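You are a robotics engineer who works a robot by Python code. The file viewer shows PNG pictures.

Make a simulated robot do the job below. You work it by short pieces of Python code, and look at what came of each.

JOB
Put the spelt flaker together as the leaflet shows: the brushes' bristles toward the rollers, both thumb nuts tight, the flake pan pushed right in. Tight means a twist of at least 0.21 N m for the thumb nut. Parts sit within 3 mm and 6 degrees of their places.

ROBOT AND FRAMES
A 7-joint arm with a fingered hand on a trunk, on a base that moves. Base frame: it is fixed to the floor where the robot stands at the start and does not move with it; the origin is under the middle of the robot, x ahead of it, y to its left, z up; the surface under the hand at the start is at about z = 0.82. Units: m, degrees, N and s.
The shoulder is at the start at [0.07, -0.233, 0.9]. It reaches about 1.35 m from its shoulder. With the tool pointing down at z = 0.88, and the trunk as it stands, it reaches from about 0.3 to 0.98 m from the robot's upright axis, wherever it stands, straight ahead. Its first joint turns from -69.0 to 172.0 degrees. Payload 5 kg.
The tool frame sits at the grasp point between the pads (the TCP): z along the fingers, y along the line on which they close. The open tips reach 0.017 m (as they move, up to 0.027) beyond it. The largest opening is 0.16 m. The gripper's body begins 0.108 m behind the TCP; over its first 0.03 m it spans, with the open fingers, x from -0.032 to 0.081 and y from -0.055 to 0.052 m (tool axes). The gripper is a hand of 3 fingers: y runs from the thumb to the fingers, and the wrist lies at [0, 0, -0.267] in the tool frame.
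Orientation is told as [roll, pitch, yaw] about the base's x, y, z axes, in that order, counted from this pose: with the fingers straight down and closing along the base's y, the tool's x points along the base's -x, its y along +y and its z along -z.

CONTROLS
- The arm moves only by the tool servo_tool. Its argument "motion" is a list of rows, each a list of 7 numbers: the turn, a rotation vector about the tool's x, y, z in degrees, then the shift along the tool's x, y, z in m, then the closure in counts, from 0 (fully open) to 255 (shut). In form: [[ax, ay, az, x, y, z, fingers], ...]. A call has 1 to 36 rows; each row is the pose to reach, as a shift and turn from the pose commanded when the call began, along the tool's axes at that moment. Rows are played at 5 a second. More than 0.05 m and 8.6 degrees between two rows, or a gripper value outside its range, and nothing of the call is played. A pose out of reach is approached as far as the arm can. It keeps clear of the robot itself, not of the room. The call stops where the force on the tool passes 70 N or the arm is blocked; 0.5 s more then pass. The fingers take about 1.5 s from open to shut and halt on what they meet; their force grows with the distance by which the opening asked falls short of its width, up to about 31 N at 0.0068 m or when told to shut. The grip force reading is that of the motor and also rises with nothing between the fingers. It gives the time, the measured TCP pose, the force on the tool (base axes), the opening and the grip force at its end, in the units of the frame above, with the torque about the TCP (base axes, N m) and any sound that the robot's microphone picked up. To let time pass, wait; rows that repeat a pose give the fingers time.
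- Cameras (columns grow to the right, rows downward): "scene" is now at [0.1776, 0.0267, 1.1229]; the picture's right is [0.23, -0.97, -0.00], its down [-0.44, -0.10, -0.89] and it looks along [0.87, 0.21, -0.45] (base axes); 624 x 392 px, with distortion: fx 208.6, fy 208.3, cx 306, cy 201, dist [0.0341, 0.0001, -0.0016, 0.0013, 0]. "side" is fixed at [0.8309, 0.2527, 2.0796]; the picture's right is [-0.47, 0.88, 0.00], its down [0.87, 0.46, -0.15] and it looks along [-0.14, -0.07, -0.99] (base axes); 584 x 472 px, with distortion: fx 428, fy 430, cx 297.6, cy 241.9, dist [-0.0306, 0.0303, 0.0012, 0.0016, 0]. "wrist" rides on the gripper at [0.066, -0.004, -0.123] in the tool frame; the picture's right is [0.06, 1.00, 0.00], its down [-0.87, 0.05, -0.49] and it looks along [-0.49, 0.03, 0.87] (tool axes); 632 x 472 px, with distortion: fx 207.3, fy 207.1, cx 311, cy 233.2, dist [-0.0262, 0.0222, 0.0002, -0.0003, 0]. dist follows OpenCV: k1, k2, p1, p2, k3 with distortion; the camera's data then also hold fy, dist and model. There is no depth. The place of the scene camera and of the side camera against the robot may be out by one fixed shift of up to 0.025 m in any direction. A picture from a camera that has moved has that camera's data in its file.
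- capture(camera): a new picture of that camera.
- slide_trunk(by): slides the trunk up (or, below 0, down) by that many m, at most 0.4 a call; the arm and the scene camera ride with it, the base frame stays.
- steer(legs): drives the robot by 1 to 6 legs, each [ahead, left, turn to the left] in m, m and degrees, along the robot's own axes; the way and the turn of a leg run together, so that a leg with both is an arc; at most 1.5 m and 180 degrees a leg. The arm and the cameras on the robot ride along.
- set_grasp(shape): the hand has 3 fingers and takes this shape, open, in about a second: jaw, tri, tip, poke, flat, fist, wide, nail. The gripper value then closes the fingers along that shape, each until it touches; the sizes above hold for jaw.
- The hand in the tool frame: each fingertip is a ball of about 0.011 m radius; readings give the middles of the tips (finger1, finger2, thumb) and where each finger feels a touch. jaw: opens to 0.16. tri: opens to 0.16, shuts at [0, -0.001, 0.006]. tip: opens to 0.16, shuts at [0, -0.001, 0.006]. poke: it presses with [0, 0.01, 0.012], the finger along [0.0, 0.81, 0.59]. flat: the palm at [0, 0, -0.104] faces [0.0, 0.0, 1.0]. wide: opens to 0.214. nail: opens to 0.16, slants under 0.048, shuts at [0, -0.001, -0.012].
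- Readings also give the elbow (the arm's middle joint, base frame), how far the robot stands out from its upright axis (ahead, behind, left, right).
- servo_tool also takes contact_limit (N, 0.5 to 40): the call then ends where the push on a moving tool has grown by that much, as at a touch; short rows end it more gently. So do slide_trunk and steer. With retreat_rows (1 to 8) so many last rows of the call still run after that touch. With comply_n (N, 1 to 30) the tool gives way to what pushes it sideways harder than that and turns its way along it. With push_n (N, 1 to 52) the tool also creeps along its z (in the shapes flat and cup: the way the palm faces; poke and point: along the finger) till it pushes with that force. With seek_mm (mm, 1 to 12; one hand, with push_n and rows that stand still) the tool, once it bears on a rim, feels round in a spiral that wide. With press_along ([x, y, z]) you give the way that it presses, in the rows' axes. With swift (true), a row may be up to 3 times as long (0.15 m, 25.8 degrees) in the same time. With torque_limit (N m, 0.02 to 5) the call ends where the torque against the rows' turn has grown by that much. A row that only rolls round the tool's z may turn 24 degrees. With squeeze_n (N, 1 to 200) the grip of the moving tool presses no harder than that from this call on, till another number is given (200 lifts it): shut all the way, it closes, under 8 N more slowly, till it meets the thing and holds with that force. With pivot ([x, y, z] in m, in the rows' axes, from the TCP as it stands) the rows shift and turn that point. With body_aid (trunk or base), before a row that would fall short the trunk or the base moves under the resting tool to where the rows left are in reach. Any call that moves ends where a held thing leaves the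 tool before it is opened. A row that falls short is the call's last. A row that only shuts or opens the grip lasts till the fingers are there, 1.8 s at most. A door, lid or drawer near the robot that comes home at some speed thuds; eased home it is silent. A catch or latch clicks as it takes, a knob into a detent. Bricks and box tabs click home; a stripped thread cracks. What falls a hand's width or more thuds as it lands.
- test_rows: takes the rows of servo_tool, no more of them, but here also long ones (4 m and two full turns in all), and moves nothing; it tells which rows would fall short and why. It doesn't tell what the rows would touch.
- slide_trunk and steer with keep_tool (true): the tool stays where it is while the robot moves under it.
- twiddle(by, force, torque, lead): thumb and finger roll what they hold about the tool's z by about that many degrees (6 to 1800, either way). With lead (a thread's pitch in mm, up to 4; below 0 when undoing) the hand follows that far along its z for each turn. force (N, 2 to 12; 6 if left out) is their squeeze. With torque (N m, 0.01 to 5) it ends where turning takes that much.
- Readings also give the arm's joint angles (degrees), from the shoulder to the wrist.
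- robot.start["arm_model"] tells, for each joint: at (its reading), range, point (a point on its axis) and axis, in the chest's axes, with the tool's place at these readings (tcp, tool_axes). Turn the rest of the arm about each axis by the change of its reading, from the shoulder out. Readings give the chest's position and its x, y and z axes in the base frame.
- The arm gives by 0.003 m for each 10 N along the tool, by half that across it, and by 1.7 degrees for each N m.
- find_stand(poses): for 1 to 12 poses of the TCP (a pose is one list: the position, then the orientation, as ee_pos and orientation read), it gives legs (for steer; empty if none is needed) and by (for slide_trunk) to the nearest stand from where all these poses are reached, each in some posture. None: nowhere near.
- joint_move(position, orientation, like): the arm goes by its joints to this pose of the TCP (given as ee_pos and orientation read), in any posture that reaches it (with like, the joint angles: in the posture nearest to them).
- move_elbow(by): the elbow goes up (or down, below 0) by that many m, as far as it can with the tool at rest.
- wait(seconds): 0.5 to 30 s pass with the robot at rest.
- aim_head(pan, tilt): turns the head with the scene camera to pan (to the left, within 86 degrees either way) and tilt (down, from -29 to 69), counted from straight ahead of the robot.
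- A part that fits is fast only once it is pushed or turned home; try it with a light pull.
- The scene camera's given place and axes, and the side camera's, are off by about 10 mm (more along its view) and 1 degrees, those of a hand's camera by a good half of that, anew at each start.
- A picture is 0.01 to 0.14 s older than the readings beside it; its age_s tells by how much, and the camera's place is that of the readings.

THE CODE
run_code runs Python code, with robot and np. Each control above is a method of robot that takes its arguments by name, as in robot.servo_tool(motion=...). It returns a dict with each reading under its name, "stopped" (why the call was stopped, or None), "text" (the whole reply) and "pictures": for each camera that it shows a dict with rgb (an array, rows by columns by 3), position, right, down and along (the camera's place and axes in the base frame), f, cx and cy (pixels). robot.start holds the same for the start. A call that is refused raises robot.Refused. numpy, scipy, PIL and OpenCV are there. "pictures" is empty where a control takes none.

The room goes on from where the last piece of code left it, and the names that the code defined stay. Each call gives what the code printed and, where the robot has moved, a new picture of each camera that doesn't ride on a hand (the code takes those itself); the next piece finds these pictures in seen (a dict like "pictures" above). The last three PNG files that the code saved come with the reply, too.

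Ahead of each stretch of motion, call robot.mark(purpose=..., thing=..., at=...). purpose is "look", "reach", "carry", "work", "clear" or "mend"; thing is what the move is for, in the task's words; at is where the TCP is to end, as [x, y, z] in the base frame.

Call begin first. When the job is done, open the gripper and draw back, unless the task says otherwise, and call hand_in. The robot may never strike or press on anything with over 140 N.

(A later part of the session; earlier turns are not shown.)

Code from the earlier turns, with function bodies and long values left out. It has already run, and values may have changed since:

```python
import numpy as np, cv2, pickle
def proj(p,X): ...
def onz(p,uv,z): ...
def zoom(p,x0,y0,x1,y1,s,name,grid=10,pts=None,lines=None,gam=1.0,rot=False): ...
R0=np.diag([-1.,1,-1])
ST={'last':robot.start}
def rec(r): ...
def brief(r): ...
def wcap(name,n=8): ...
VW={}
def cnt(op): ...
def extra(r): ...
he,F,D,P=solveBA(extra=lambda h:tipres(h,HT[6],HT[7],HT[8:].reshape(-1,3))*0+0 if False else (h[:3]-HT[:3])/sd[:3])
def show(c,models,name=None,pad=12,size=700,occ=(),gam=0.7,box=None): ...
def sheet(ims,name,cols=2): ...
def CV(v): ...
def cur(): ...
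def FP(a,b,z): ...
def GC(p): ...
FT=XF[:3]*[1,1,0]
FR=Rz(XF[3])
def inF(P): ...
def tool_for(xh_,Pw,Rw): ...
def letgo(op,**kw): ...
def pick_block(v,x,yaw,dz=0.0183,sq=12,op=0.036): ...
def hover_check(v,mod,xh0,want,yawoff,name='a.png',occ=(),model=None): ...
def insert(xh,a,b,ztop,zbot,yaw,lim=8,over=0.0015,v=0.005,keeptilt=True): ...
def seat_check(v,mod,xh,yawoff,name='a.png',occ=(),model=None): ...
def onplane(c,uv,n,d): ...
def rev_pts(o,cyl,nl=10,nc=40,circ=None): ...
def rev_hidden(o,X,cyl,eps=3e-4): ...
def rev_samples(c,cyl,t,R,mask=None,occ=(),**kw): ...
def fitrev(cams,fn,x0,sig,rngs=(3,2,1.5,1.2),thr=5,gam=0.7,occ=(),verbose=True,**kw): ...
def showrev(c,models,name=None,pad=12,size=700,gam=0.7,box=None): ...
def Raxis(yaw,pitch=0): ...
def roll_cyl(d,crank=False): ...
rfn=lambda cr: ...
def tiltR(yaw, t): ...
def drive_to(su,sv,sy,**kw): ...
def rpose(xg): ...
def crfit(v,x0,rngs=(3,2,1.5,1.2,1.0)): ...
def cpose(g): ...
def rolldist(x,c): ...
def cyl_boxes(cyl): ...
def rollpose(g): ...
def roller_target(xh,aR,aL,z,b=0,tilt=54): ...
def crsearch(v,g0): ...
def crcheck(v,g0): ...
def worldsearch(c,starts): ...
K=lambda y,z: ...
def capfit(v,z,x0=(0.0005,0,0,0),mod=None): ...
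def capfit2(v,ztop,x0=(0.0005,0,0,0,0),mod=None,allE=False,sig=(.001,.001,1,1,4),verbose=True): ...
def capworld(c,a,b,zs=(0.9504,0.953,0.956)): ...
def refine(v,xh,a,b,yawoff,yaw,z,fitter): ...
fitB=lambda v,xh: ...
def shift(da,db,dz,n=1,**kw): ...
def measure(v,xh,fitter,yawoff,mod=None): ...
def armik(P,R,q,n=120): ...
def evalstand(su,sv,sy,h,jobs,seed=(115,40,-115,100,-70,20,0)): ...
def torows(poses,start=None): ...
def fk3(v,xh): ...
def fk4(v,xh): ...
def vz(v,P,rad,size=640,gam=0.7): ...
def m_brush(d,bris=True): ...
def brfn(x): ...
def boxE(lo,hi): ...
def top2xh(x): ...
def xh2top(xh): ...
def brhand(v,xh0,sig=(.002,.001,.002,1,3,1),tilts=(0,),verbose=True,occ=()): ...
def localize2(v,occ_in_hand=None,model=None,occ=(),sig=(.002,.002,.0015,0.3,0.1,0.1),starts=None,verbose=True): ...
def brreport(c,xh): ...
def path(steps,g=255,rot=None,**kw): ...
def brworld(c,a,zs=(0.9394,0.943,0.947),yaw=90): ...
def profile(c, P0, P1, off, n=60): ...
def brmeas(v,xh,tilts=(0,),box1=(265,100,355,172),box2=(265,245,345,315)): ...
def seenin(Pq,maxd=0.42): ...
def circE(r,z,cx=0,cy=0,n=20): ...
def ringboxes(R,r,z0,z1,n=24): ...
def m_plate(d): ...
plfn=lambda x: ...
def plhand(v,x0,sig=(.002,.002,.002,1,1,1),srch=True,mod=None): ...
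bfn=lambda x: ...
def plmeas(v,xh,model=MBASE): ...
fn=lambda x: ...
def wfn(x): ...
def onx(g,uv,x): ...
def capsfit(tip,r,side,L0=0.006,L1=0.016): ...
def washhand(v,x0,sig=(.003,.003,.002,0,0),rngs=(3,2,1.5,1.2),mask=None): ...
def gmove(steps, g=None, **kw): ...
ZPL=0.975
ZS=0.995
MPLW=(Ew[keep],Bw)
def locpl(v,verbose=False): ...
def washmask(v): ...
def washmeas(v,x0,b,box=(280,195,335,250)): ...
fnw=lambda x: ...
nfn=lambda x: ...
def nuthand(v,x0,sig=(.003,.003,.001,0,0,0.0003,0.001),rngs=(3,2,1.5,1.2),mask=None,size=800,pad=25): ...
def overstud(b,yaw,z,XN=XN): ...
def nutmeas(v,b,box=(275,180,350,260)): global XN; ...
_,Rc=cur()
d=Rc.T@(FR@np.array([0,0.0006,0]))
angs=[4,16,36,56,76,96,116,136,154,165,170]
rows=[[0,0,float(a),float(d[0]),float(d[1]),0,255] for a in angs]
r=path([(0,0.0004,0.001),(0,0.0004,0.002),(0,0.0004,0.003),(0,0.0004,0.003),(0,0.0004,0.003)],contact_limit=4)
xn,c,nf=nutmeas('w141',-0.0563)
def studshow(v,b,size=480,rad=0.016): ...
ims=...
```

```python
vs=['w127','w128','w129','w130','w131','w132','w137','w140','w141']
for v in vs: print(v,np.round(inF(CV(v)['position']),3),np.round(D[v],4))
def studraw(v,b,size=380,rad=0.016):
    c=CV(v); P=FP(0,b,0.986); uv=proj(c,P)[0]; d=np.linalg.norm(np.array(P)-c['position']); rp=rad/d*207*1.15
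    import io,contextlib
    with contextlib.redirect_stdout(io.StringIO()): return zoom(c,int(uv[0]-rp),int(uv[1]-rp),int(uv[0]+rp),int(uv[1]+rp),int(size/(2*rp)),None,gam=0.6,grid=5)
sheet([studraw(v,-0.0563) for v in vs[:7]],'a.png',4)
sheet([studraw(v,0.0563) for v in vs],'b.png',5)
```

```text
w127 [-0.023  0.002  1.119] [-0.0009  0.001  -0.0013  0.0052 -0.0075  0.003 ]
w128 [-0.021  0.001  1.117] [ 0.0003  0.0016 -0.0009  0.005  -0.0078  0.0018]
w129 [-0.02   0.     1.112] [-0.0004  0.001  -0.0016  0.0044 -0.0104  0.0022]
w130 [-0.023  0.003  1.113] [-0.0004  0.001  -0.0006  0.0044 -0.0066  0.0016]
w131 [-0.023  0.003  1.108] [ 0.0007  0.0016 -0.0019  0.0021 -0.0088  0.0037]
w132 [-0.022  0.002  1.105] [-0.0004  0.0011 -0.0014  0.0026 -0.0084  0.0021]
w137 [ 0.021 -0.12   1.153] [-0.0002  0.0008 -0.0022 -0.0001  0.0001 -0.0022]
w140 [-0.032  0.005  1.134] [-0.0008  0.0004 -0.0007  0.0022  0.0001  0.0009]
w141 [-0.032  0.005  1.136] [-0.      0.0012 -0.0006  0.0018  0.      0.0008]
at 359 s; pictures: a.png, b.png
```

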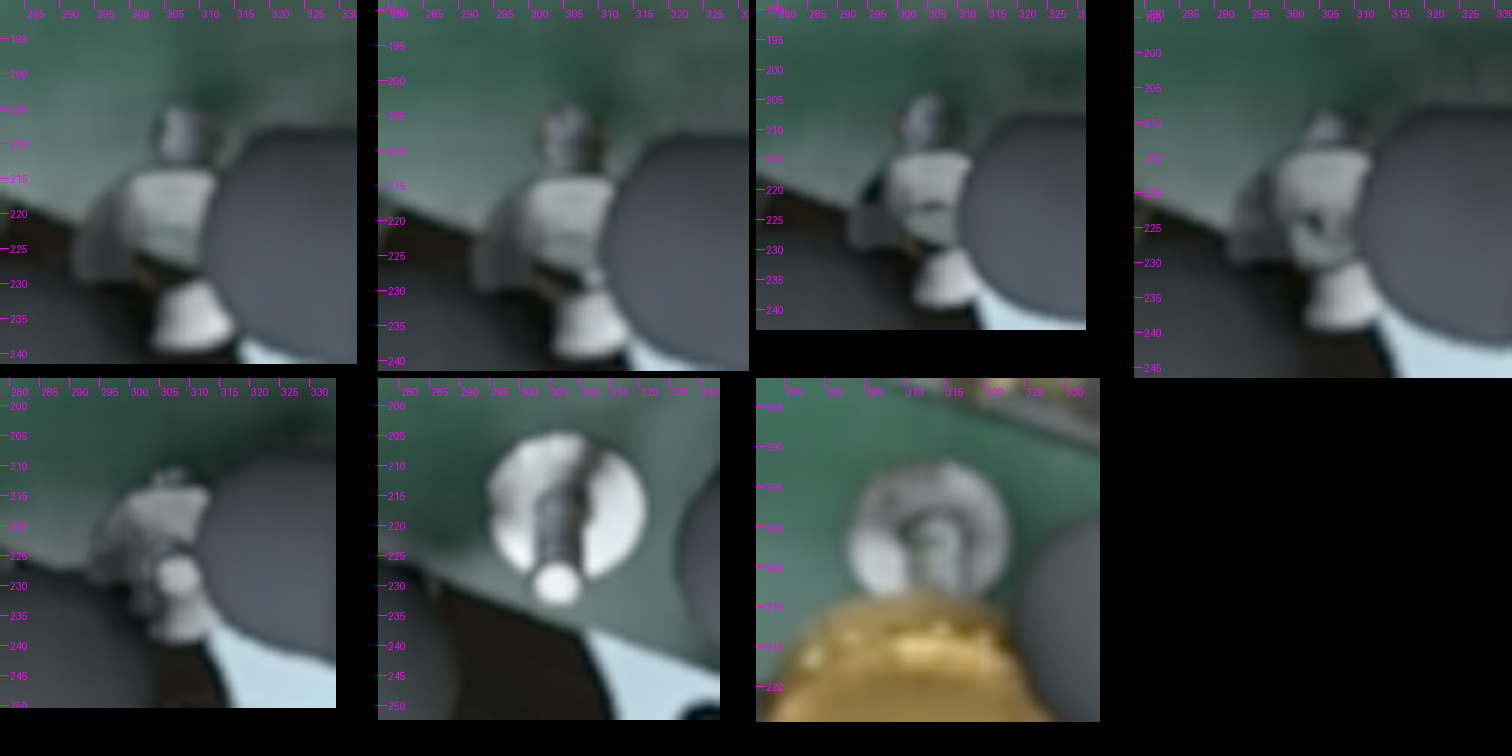

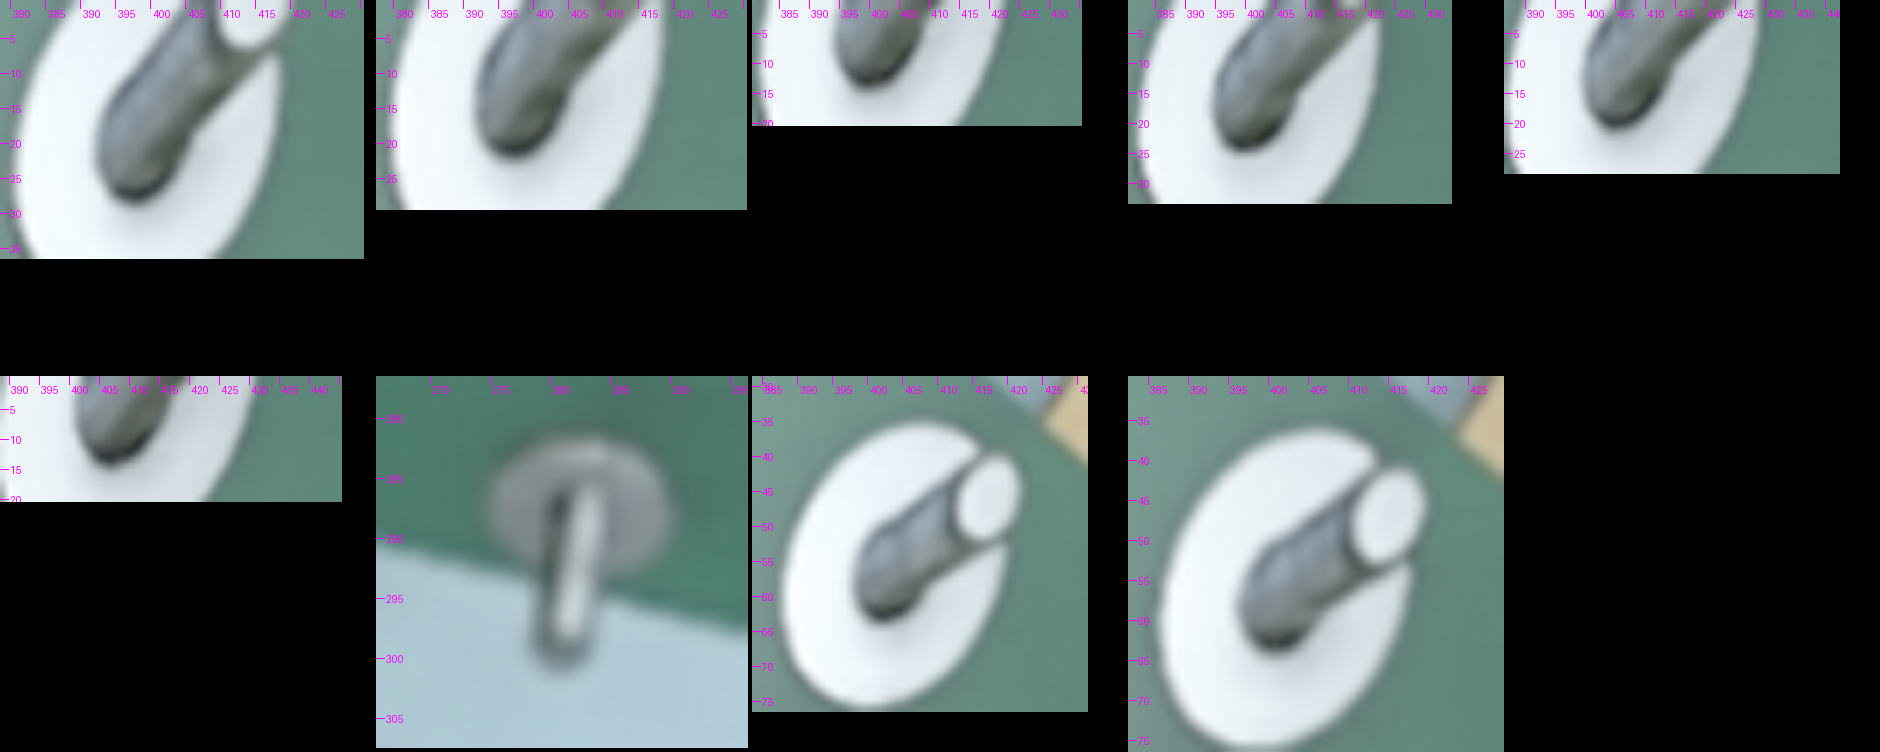

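```python
def blob(v,uv,rad=5,frac=0.6):
    im=VW[v]['rgb'].astype(float).mean(2); x0,y0=int(round(uv[0])),int(round(uv[1])); 
    ys,xs=np.mgrid[y0-rad:y0+rad+1,x0-rad:x0+rad+1]; w=im[ys,xs]; m=(xs-uv[0])**2+(ys-uv[1])**2<=(rad-0.5)**2
    w=np.clip(w-(w[m].min()+frac*(w[m].max()-w[m].min())),0,None)*m; return np.array([(w*xs).sum(),(w*ys).sum()])/w.sum()
for v,uv in [('w132',(304.5,230.0)),('w131',(306.2,228.2))]:
    b_=blob(v,uv,4,0.4); print(v,b_,[np.round(inF(np.ravel(onz(CV(v),b_,z))),4) for z in (0.994,0.995,0.996)])
for v,uv in [('w140',(417.3,45.7)),('w141',(415,47)),('w137',(281,299.6)),('w138',(278,312.6))]:
    print(v,[np.round(inF(np.ravel(onz(CV(v),uv,z))),4) for z in (0.994,0.995,0.996)])
# washers' centres from opposite sides
for v,b in [('w132',-0.0555),('w137',-0.0555),('w137',0.0563),('w138',0.0563),('w140',0.0563),('w141',0.0563)]:
    fn=lambda x:([[ZPL+0.0015,ZPL+0.0016,x[2]]],FP(x[0],x[1],0),FR)
    print(v,end=' '); x=fitrev([CV(v)],fn,[0.0005,b,0.0088],(.002,.002,.0005),rngs=(2,1.5,1.2),nc=40,nl=1)
```

```text
w132 [305.7991 229.8919] [array([-0.0002, -0.0555,  0.994 ]), array([-0.0004, -0.0549,  0.995 ]), array([-0.0006, -0.0544,  0.996 ])]
w131 [307.7294 228.4373] [array([-0.0001, -0.0554,  0.994 ]), array([-0.0003, -0.0549,  0.995 ]), array([-0.0005, -0.0544,  0.996 ])]
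w140 [array([-0.    ,  0.0578,  0.994 ]), array([-0.0003,  0.0574,  0.995 ]), array([-0.0005,  0.057 ,  0.996 ])]
w141 [array([0.    , 0.0577, 0.994 ]), array([-0.0002,  0.0573,  0.995 ]), array([-0.0004,  0.057 ,  0.996 ])]
w137 [array([-0.0002,  0.0579,  0.994 ]), array([-0.0001,  0.0568,  0.995 ]), array([0.0001, 0.0556, 0.996 ])]
w138 [array([-0.    ,  0.0574,  0.994 ]), array([0.0001, 0.0562, 0.995 ]), array([0.0003, 0.0549, 0.996 ])]
w132 fitrev n 74 rms px 0.31 x [ 0.0006 -0.0551  0.0089] sd [0.0001 0.0001 0.    ]
w137 fitrev n 77 rms px 0.43 x [ 0.0002 -0.0548  0.0087] sd [0.0001 0.0001 0.0001]
w137 fitrev n 74 rms px 0.25 x [0.0005 0.0574 0.0088] sd [0.0001 0.0002 0.0001]
w138 fitrev n 69 rms px 0.26 x [0.0002 0.0571 0.0089] sd [0.0001 0.0002 0.0001]
w140 fitrev n 79 rms px 0.14 x [0.0003 0.0572 0.009 ] sd [0. 0. 0.]
w141 fitrev n 80 rms px 0.19 x [0.0003 0.0572 0.0089] sd [0. 0. 0.]
at 359 s; pictures: none, as the robot has not moved
```

```python
SR=np.array([-0.0002,-0.0551]); SL=np.array([-0.0001,0.0574]); ZS=0.9946
robot.mark(purpose='mend',thing='thumb nut',at=[float(q) for q in overstud(SR[1],-45,1.012)])
da,db=SR-nf[:2]; print(da,db)
r=path([(da*0.7,db*0.7,0),(da,db,-0.001),(da,db,-0.003),(da,db,-0.005),(da,db,-0.007),(da,db,-0.009),(da,db,-0.011)],contact_limit=3); extra(r)
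p=wcap('w142'); xn,c,nf=nutmeas('w142',SR[1])
```

```text
-0.000863400538145341 0.0021405791539581
t 360.0 pos [0.5333, 0.1283, 1.0153] ori [0.1, 0.2, -45.1] F [0.1, -0.1, -0.7] M [0.01, 0.01, 0.01] open 0.0186 grip 15.0 stop: stopped in row 5: the force on the tool changed by as much as was asked; the commanded pose now lies on the row's line, as far along as the tool got
   F in frame [ 0.0598 -0.1282 -0.7   ] M [0.0128 0.006  0.01  ]
    fingertips: [[0.0163, 0.0192, 0.0057], [-0.0156, 0.0173, 0.0058], [-0.0001, -0.02, 0.004]]
    touch: [[0.01, 0.0131, 0.0061], [-0.0096, 0.0124, 0.0062], [-0.0012, -0.0107, 0.0051]]
    joint angles: [121.2, 41.1, -113.6, 133.2, -72.5, 15.0, 145.8]
    joints allow a turn about the tool's z of: [20.0, -320.0]
    stopped in row 5: the force on the tool changed by as much as was asked; the commanded pose now lies on the row's line, as far along as the tool got
D [-0.001   0.0012 -0.0012  0.0041  0.      0.0014]
fitrev n 40 rms px 0.35 x [ 0.0006  0.0026 -0.004   0.      0.      0.014   0.009 ] sd [0.0002 0.0001 0.0002 0.     0.     0.0001 0.0005]
nut top in frame [-0.0012 -0.0546  1.0102] tool z in frame [ 0.001   0.0075 -1.    ]
None origin 275 180 scale 9 (u=x0+X/s-.5)
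at 360 s; pictures: scene, side, a.png
```

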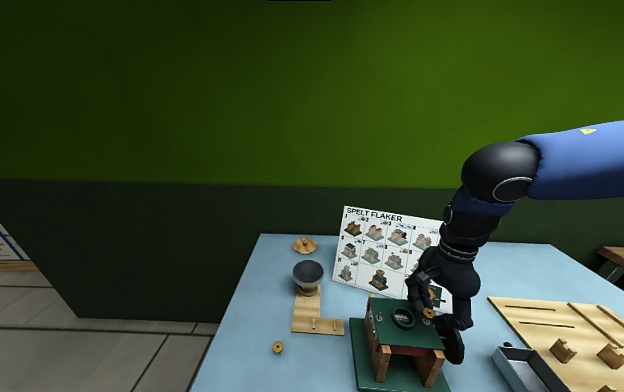

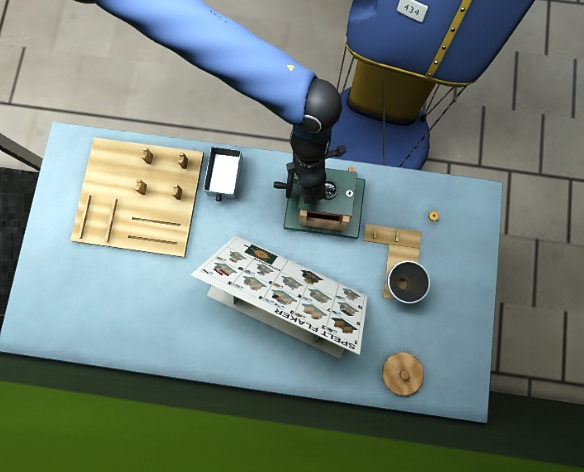

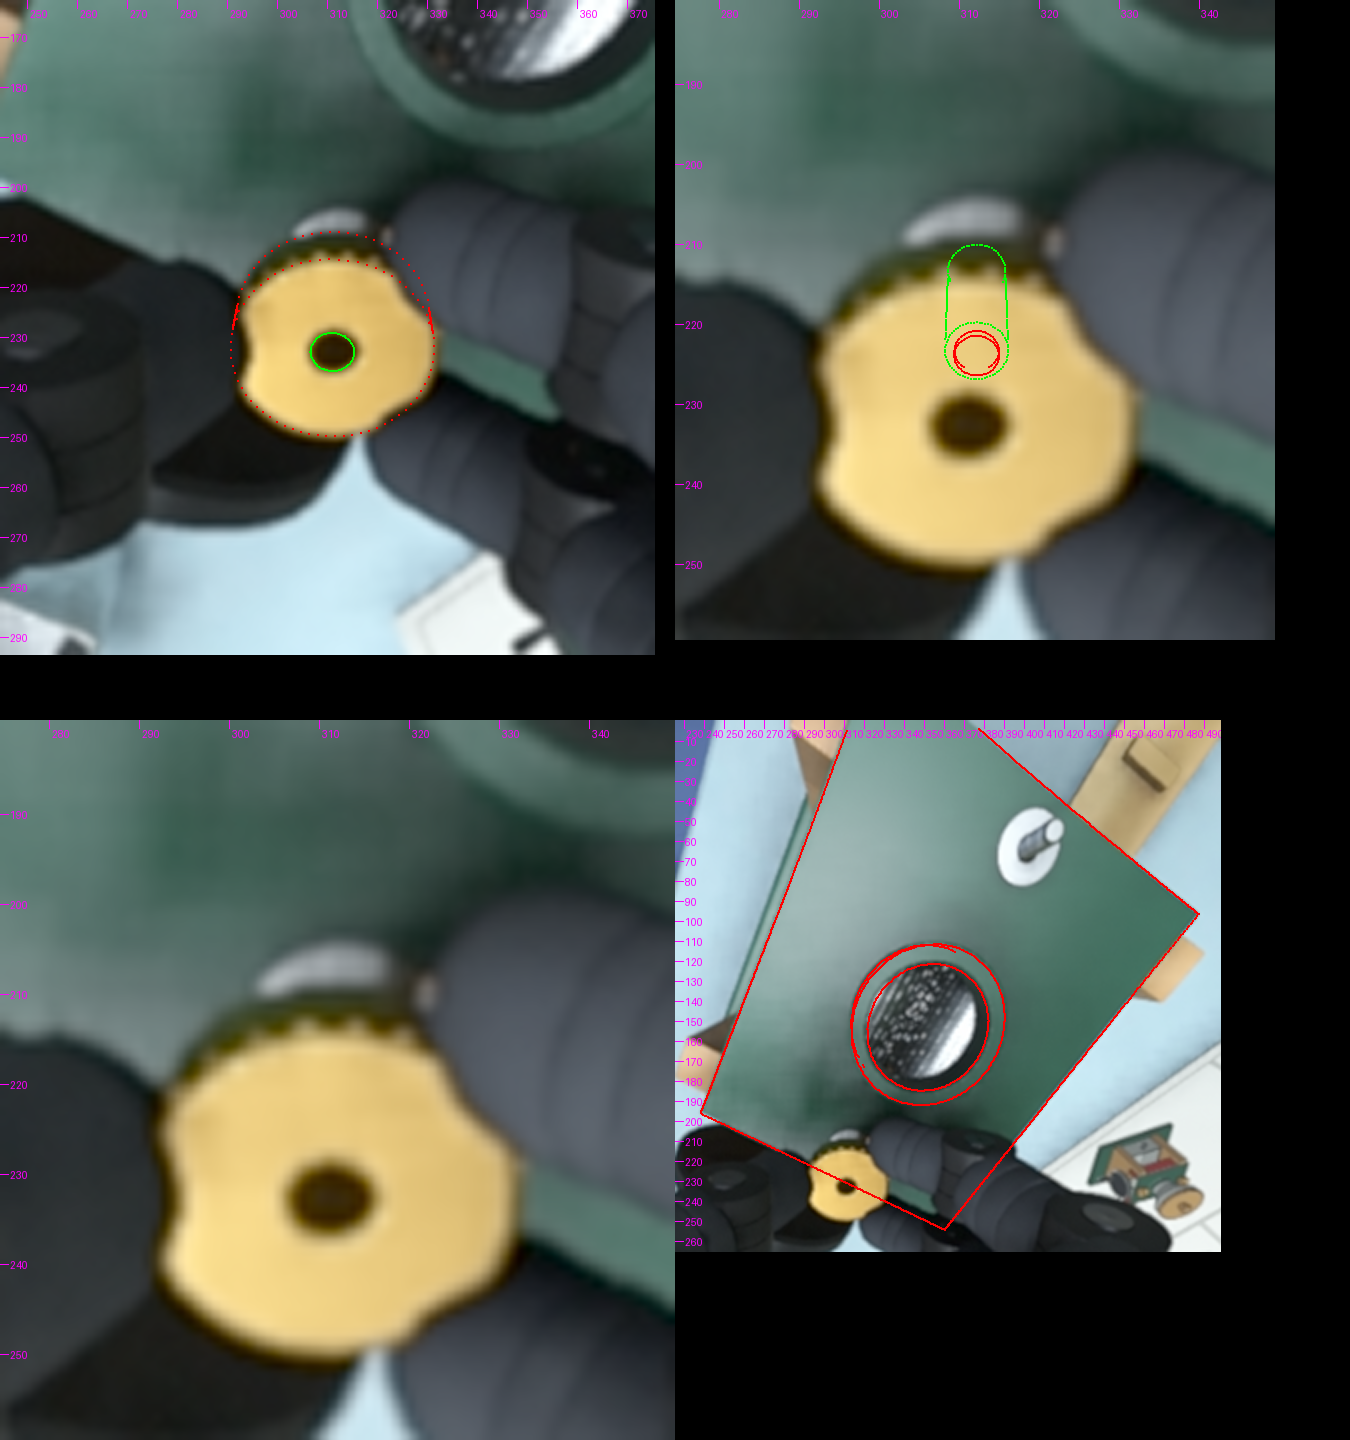

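```python
da,db=0.0012,-0.0004
r=path([(da,db,0)]*6,push_n=3); extra(r); print(r['text'].split('\n')[-3:])
p=wcap('w143'); xn,c,nf=nutmeas('w143',SR[1])
```

```text
t 361.7 pos [0.5333, 0.1285, 1.0105] ori [0.1, 0.2, -45.1] F [-0.3, 0.1, -1.4] M [0.03, 0.01, 0.04] open 0.0187 grip 10.2 stop: None
   F in frame [-0.2477  0.1966 -1.4   ] M [ 0.0316 -0.0009  0.04  ]
    mean force: [-0.09, -0.01, -0.45]
    fingertips: [[0.0163, 0.0192, 0.0057], [-0.0156, 0.0173, 0.0058], [-0.0001, -0.02, 0.004]]
    touch: [[0.0103, 0.0134, 0.0061], [-0.0106, 0.0119, 0.0063], [-0.0014, -0.0114, 0.0045]]
    joint angles: [120.7, 41.0, -113.8, 133.0, -72.4, 14.5, 145.6]
    joints allow a turn about the tool's z of: [20.0, -320.0]
['chest position: [-0.0478, 0.1896, 1.2711]', 'chest axes: [[0.9818, 0.1901, -0.0039], [-0.1901, 0.9818, 0.0039], [0.0046, -0.0031, 1.0]]', 'head pan, tilt: [13.3, 26.7]']
D [ 0.0002  0.0012 -0.0006  0.0024  0.0002  0.0009]
fitrev n 38 rms px 0.26 x [ 0.0005  0.0025 -0.004   0.      0.      0.0141  0.0089] sd [0.0002 0.0001 0.0002 0.     0.     0.0001 0.0005]
nut top in frame [ 0.0002 -0.0551  1.0057] tool z in frame [ 0.0015  0.006  -1.    ]
None origin 275 180 scale 9 (u=x0+X/s-.5)
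at 362 s; pictures: scene, side, a.png
```

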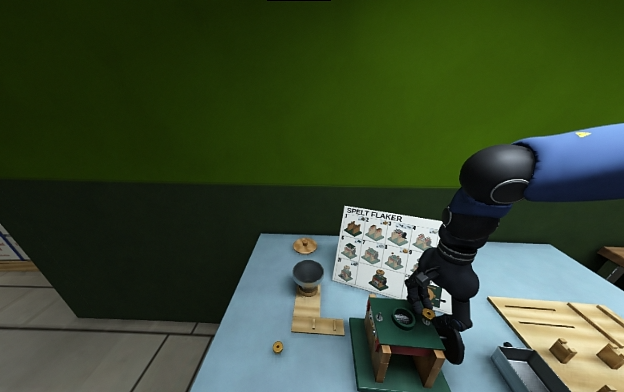

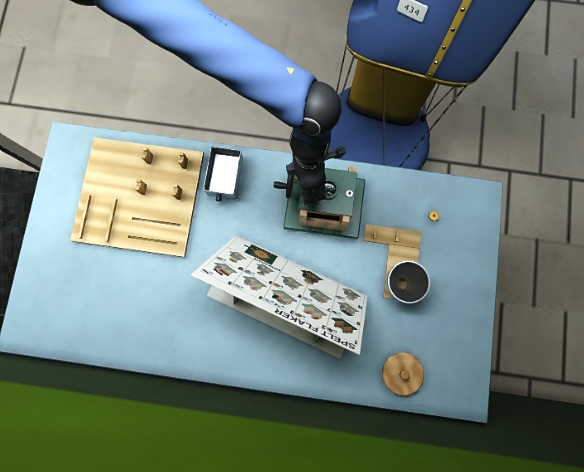

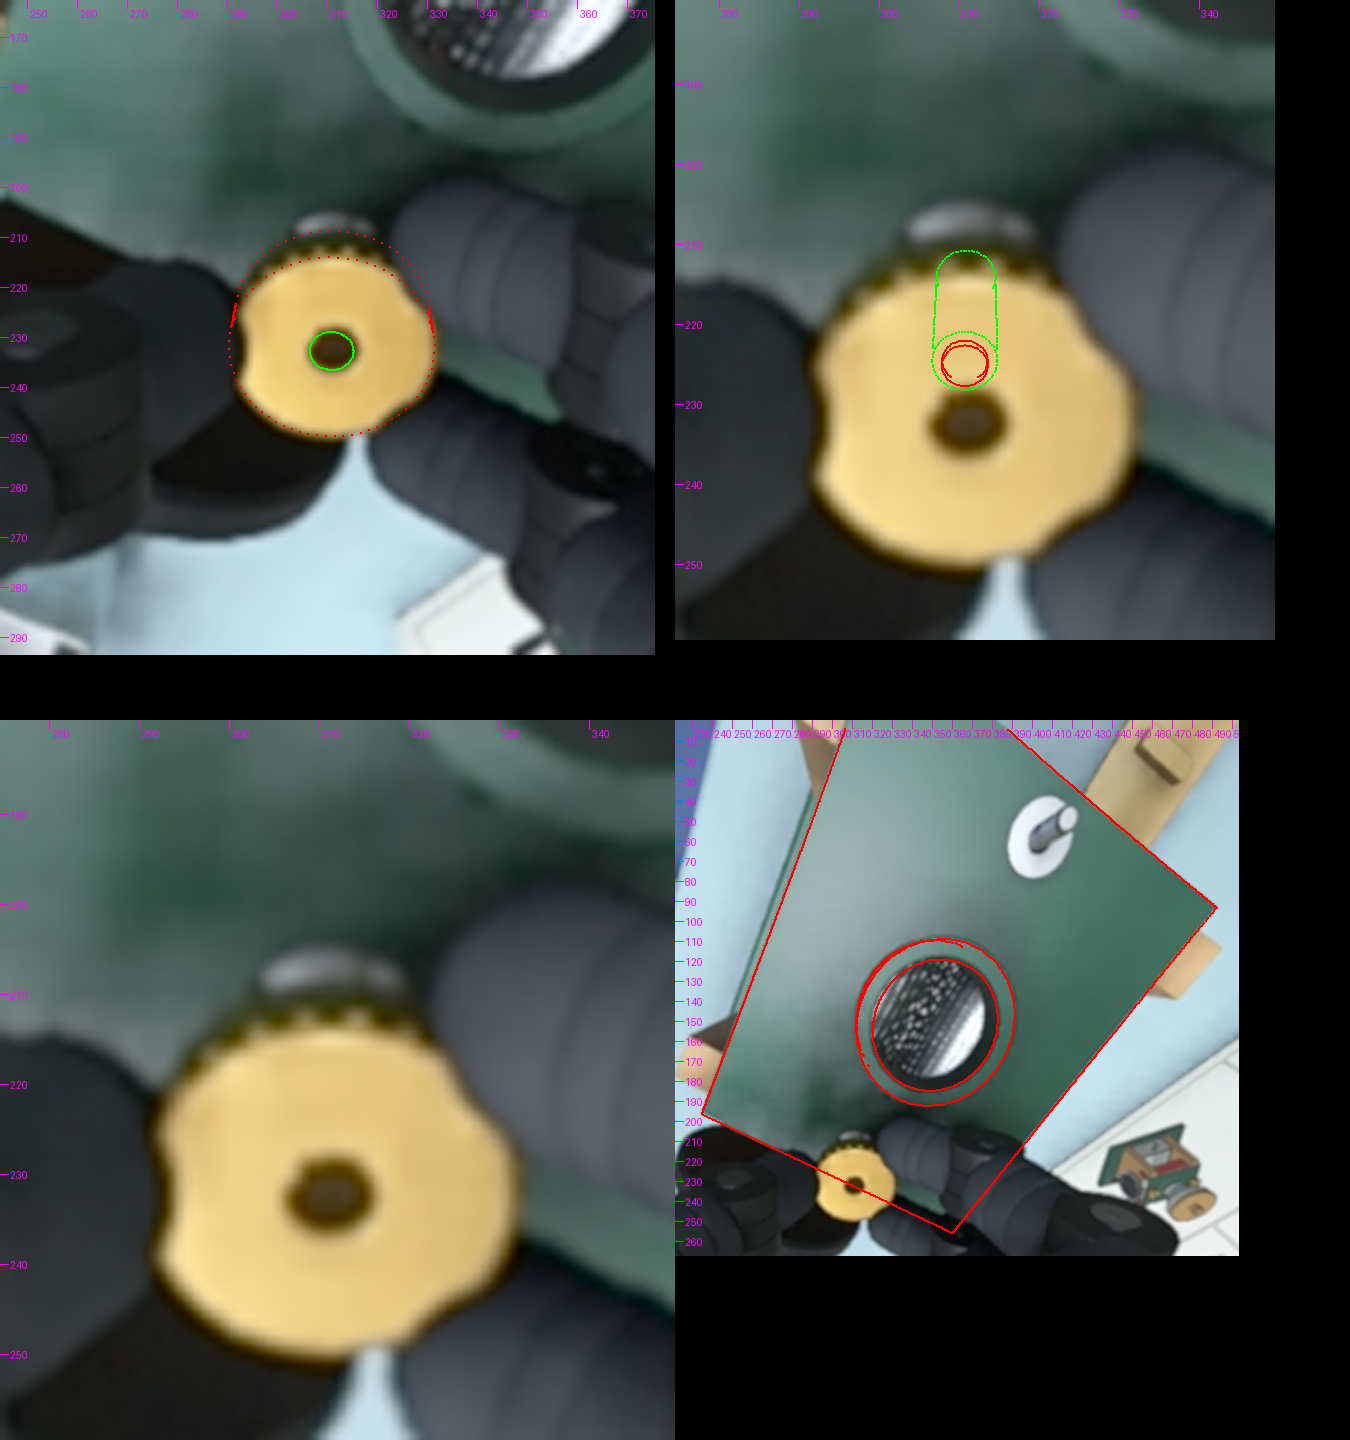

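```python
robot.mark(purpose='work',thing='thumb nut',at=[float(q) for q in overstud(SR[1],-45,0.996)])
r=path([(0,0,-0.002*k) for k in range(1,8)],contact_limit=3.5); extra(r)
p=wcap('w144'); xn,c,nf=nutmeas('w144',SR[1])
```

```text
t 363.6 pos [0.5345, 0.1276, 1.0011] ori [0.1, 0.2, -45.1] F [0.8, -0.1, 0.7] M [0.03, 0.03, 0.0] open 0.0193 grip 13.6 stop: stopped in row 7: the force on the tool changed by as much as was asked; the commanded pose now lies on the row's line, as far along as the tool got
   F in frame [ 0.7176 -0.3675  0.7   ] M [0.0385 0.0179 0.    ]
    fingertips: [[0.0163, 0.0192, 0.0057], [-0.0153, 0.0171, 0.0048], [-0.0001, -0.02, 0.004]]
    touch: [[0.0103, 0.013, 0.0054], [-0.0105, 0.0115, 0.0049], [-0.0011, -0.0112, 0.0047]]
    joint angles: [119.8, 41.1, -114.0, 133.0, -72.3, 13.4, 145.5]
    joints allow a turn about the tool's z of: [20.0, -320.0]
    stopped in row 7: the force on the tool changed by as much as was asked; the commanded pose now lies on the row's line, as far along as the tool got
D [-0.0005  0.001  -0.001   0.0044 -0.0005  0.0004]
fitrev n 36 rms px 0.30 x [ 0.0006  0.0025 -0.004   0.      0.      0.0141  0.0096] sd [0.0002 0.0001 0.0002 0.     0.     0.0001 0.0006]
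nut top in frame [ 0.0001 -0.0557  0.9964] tool z in frame [ 0.002   0.0081 -1.    ]
None origin 275 180 scale 9 (u=x0+X/s-.5)
at 364 s; pictures: scene, side, a.png
```

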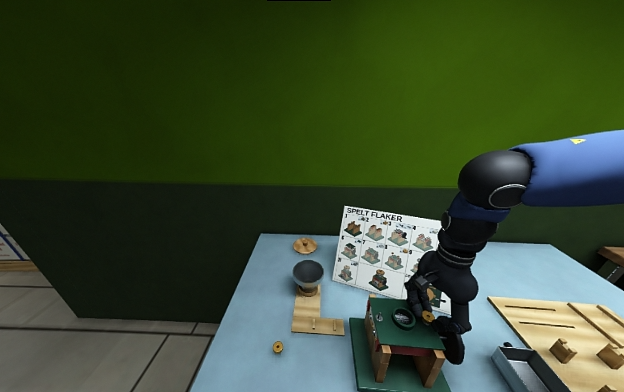

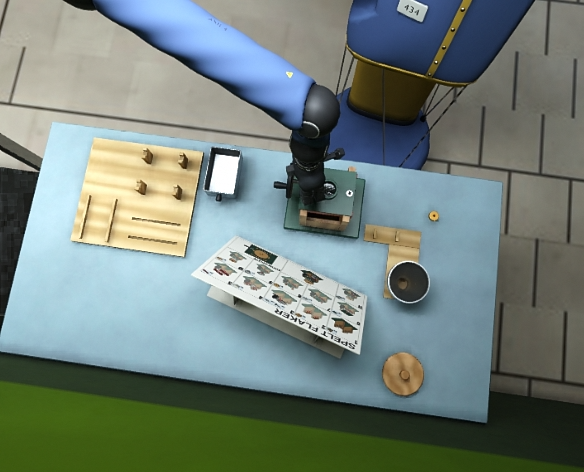

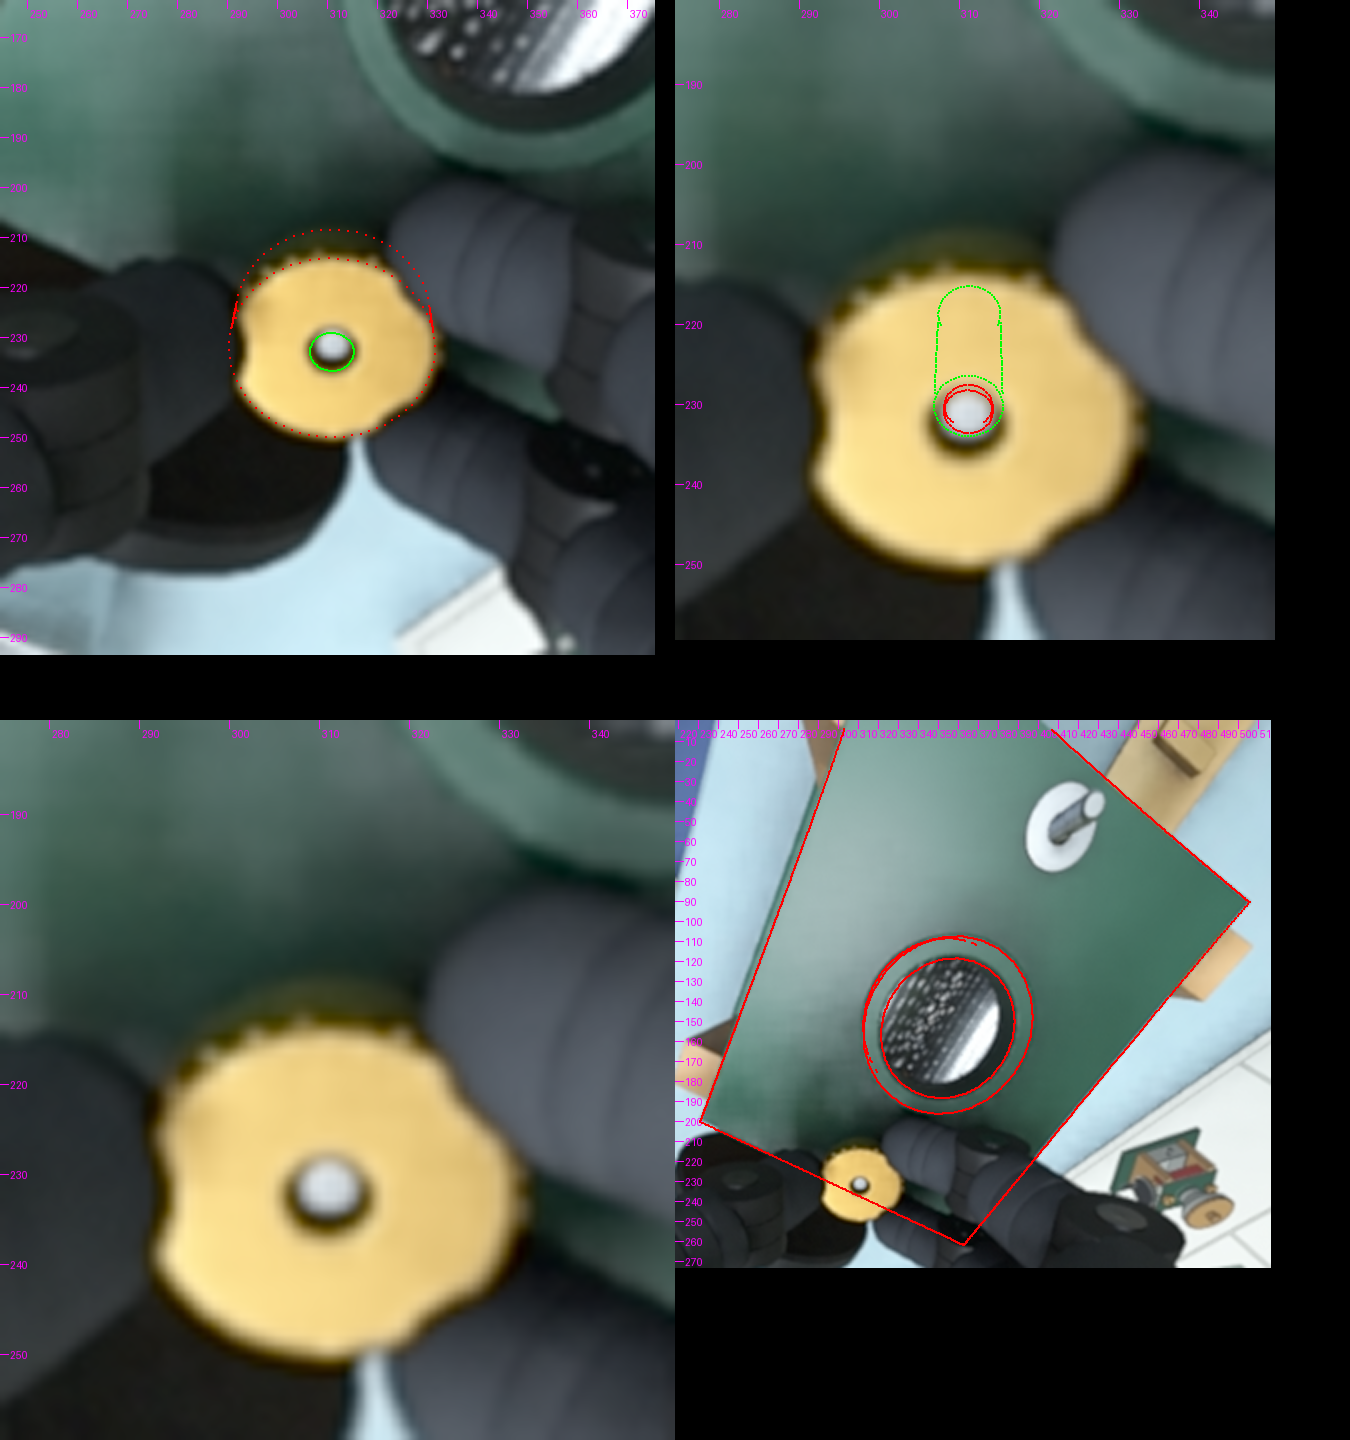

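```python
g0=255; go_=cnt(0.028)
rows=[[0,0,8,0,0,0,255],[0,0,12,0,0,0,go_],[0,0,12,0,0,-0.002,go_],[0,0,12,0,0,-0.010,go_],[0,0,8,0,0,-0.016,go_]]
for a in [-6,-28,-50,-72,-94,-116,-138,-156,-166,-170]: rows.append([0,0,a,0,0,-0.016,go_])
rows=[[float(q) for q in r_] for r_ in rows]
r=rec(robot.servo_tool(motion=rows,pivot=[0,0.0026,0.0])); ST['g']=go_; brief(r); extra(r)
p=wcap('w145'); c=locpl('w145')
def nutworld(v,s,z0,size=700,rad=0.03):
    c=CV(v); fn=lambda x:([[x[2]-x[3],x[2],0.014]],FP(x[0],x[1],0),FR)
    c['mask']=washmask(v)
    x=fitrev([c],fn,[s[0],s[1],z0,0.009],(.0002,.0002,.003,.0005),rngs=(3,2,1.5,1.2),nc=40,nl=3)
    im=showrev(c,[fn(x),([[ZS-0.001,ZS,0.0022]],FP(s[0],s[1],0),FR)],size=size,pad=40,gam=0.7); return x,im
x,im=nutworld('w145',SR,0.9964); print('tcp',inF(c['tp']))
sheet([im,show(c,[(*MPLW,FT,FR)],size=700)],'a.png',2)
```

```text
t 367.1 pos [0.5387, 0.1306, 1.0168] ori [0.0, -0.2, 124.8] F [0.1, 0.3, -0.3] M [0.01, -0.03, 0.05] open 0.0275 grip 0.1 stop: None
    fingertips: [[0.0148, 0.024, 0.0057], [-0.0148, 0.0249, 0.0062], [-0.0003, -0.0258, 0.0052]]
    joint angles: [125.8, 39.0, -120.0, 132.5, -67.3, 15.9, -24.5]
    joints allow a turn about the tool's z of: [190.0, -150.0]
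D [-0.0001  0.0028 -0.0018 -0.0001  0.      0.0013]
fitrev n 69 rms px 0.61 x [-0.0006 -0.0536  0.9959  0.0101] sd [0.0001 0.0003 0.0006 0.0005]
tcp [ 0.0027 -0.0544  1.0154]
at 367 s; pictures: scene, side, a.png
```

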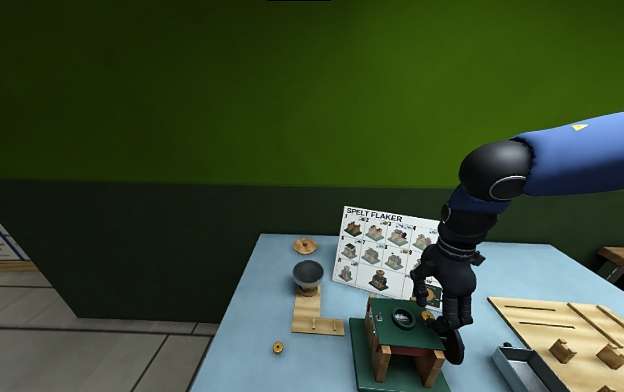

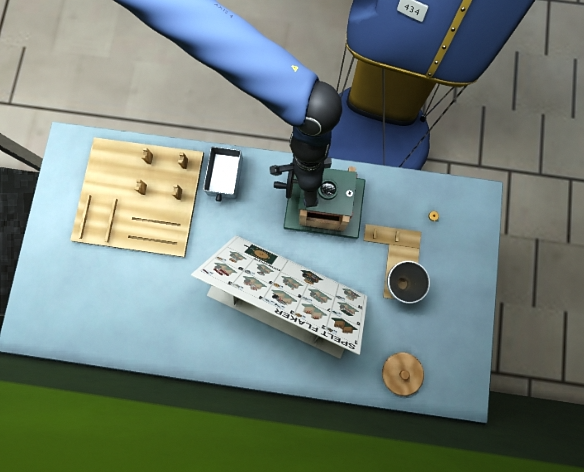

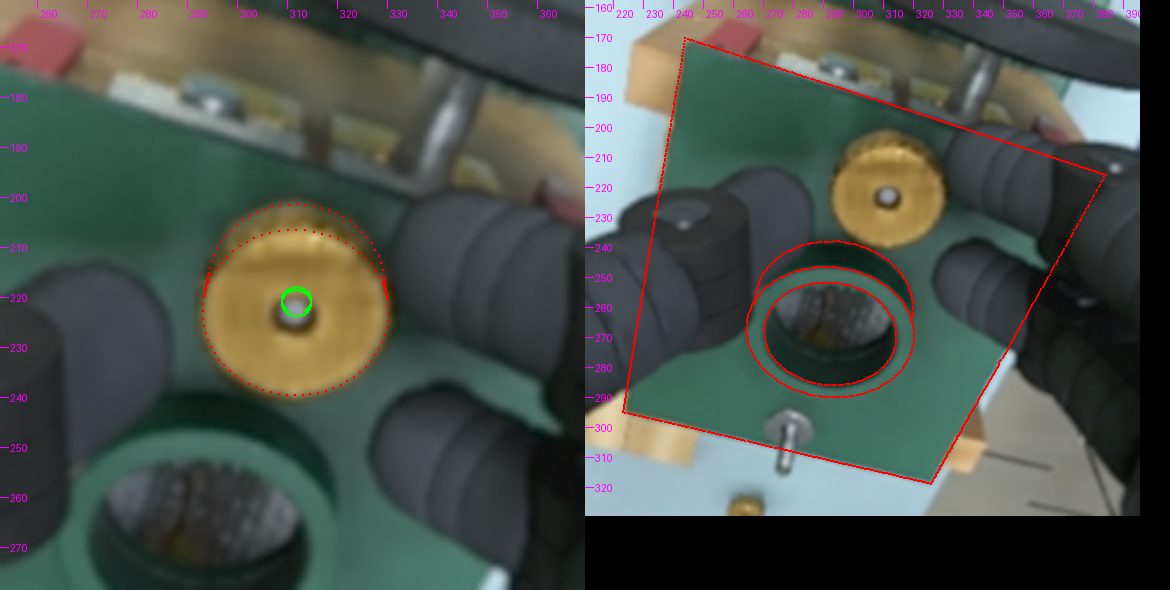

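```python
c=CV('w145'); S_=np.ravel(onz(c,blob('w145',(310.6,222.4),3,0.3),ZS)); print(inF(S_))
S_=FP(-0.0004,-0.0546,ZS)
G=c['tR']@R0.T; tgt=S_-G@np.array([0,0.0018,0]); tgt[2]=1.0000
d=FR.T@(tgt-c['tp']); print(d)
r=path([(d[0]*0.7,d[1]*0.7,-0.003),(d[0],d[1],-0.008),(d[0],d[1],-0.013),tuple(d)],g=ST['g'],contact_limit=3); extra(r)
p=wcap('w146'); c=locpl('w146'); print('tcp',inF(c['tp']))
g=GC(VW['w146']); zs=ZS-c['tp'][2]; print('stud in hand',onz(g,blob('w146',(310.6,231),4,0.5),zs))
zoom(p,250,170,380,300,6,'a.png',gam=0.7)
```

```text
[-0.0004 -0.0539  0.9946]
[-0.0013  0.0002 -0.0154]
t 368.2 pos [0.5375, 0.1307, 1.0017] ori [0.0, -0.2, 124.6] F [0.0, -0.9, -0.3] M [-0.01, -0.02, -0.05] open 0.0275 grip 0.1 stop: None
   F in frame [-0.3078 -0.8457 -0.3   ] M [-0.0162 -0.0154 -0.05  ]
    fingertips: [[0.0148, 0.024, 0.0057], [-0.0148, 0.0249, 0.0062], [-0.0003, -0.0258, 0.0052]]
    joint angles: [124.3, 38.8, -120.3, 132.7, -66.9, 14.1, -24.0]
    joints allow a turn about the tool's z of: [190.0, -150.0]
D [ 0.      0.0029 -0.0017 -0.0001 -0.      0.003 ]
tcp [ 0.002  -0.0531  1.    ]
stud in hand [[-0.0003  0.0019 -0.0054]]
a.png origin 250 170 scale 6 (u=x0+X/s-.5)
at 368 s; pictures: scene, side, a.png
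```

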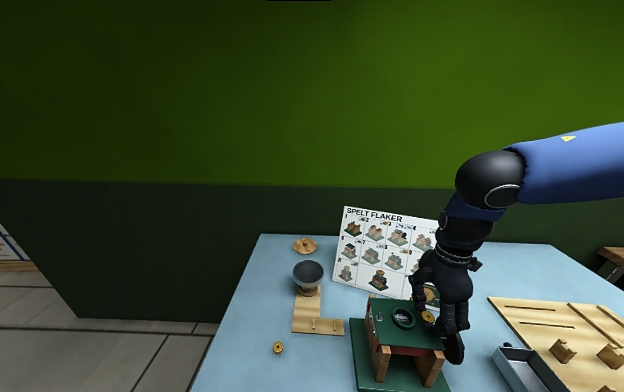

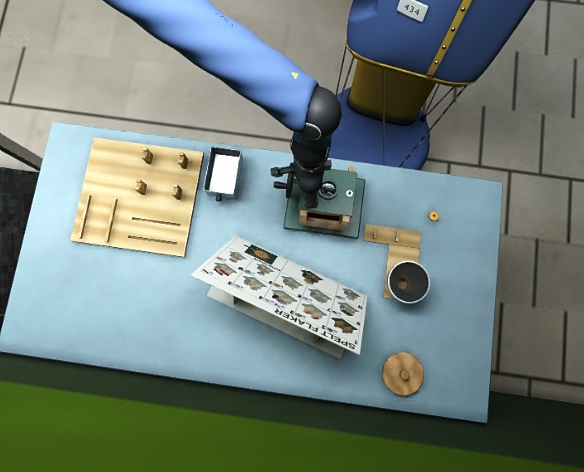

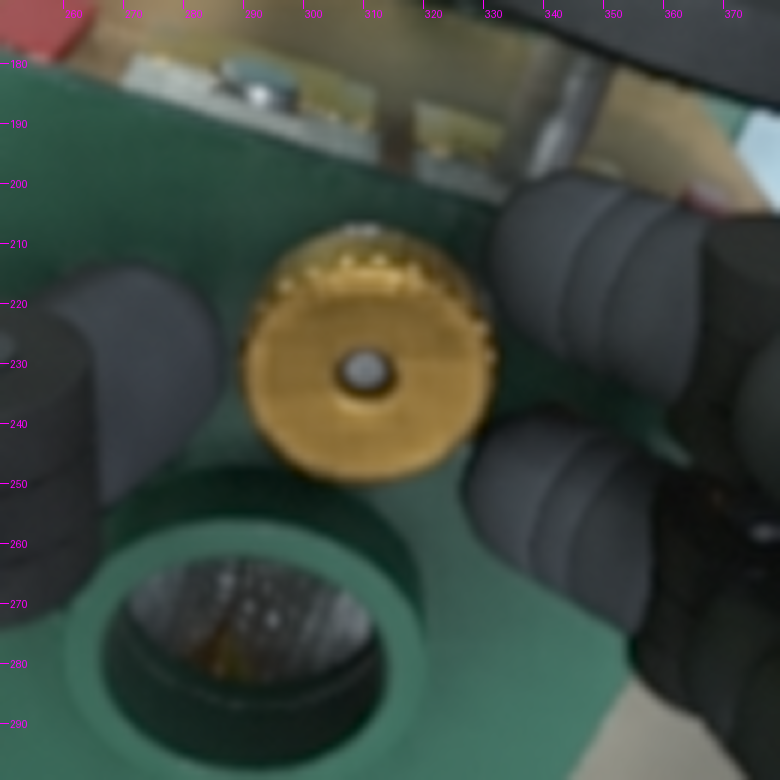

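```python
r=rec(robot.twiddle(by=120,force=6,torque=0.25,lead=0.8)); print(r['text'])
p=wcap('w147'); c=locpl('w147'); print('tcp',inF(c['tp']))
zoom(p,250,170,380,300,6,'a.png',gam=0.7)
```

```text
time_s: 376.8
ee_pos: [0.5376, 0.1281, 1.0011]
orientation: [0.1, 0.0, 4.9]
ft_force: [0.1, -1.2, 1.2]
mean force: [0.56, -1.47, 1.03]
moment: [0.0, 0.01, 0.02]
opening: 0.028
grip_force: 0.1
shape: tip
fingertips: [[0.0148, 0.024, 0.0057], [-0.0151, 0.0229, 0.0045], [0.0001, -0.0249, 0.0054]]
touch: [[0.0145, 0.0328, 0.0111], -, -]
joint angles: [108.2, 43.4, -99.1, 132.3, -83.9, 11.9, 94.6]
elbow: [0.5338, -0.2954, 1.3974]
trunk travel left (down, up): [-0.661, 0.279]
robot x, y, heading: [-0.0535, 0.1955, 11.3]
stands out: [0.612, 0.28, 0.28, 0.683]
chest position: [-0.0473, 0.1906, 1.2715]
chest axes: [[0.9818, 0.1901, -0.0039], [-0.1901, 0.9818, 0.0042], [0.0046, -0.0033, 1.0]]
head pan, tilt: [13.3, 26.7]
fingers rolled: 120.0
strokes: 2
D [-0.0001 -0.0015  0.0002  0.0004 -0.0001 -0.0055]
tcp [-0.0013 -0.0597  1.0015]
a.png origin 250 170 scale 6 (u=x0+X/s-.5)
at 377 s; pictures: scene, side, a.png
```

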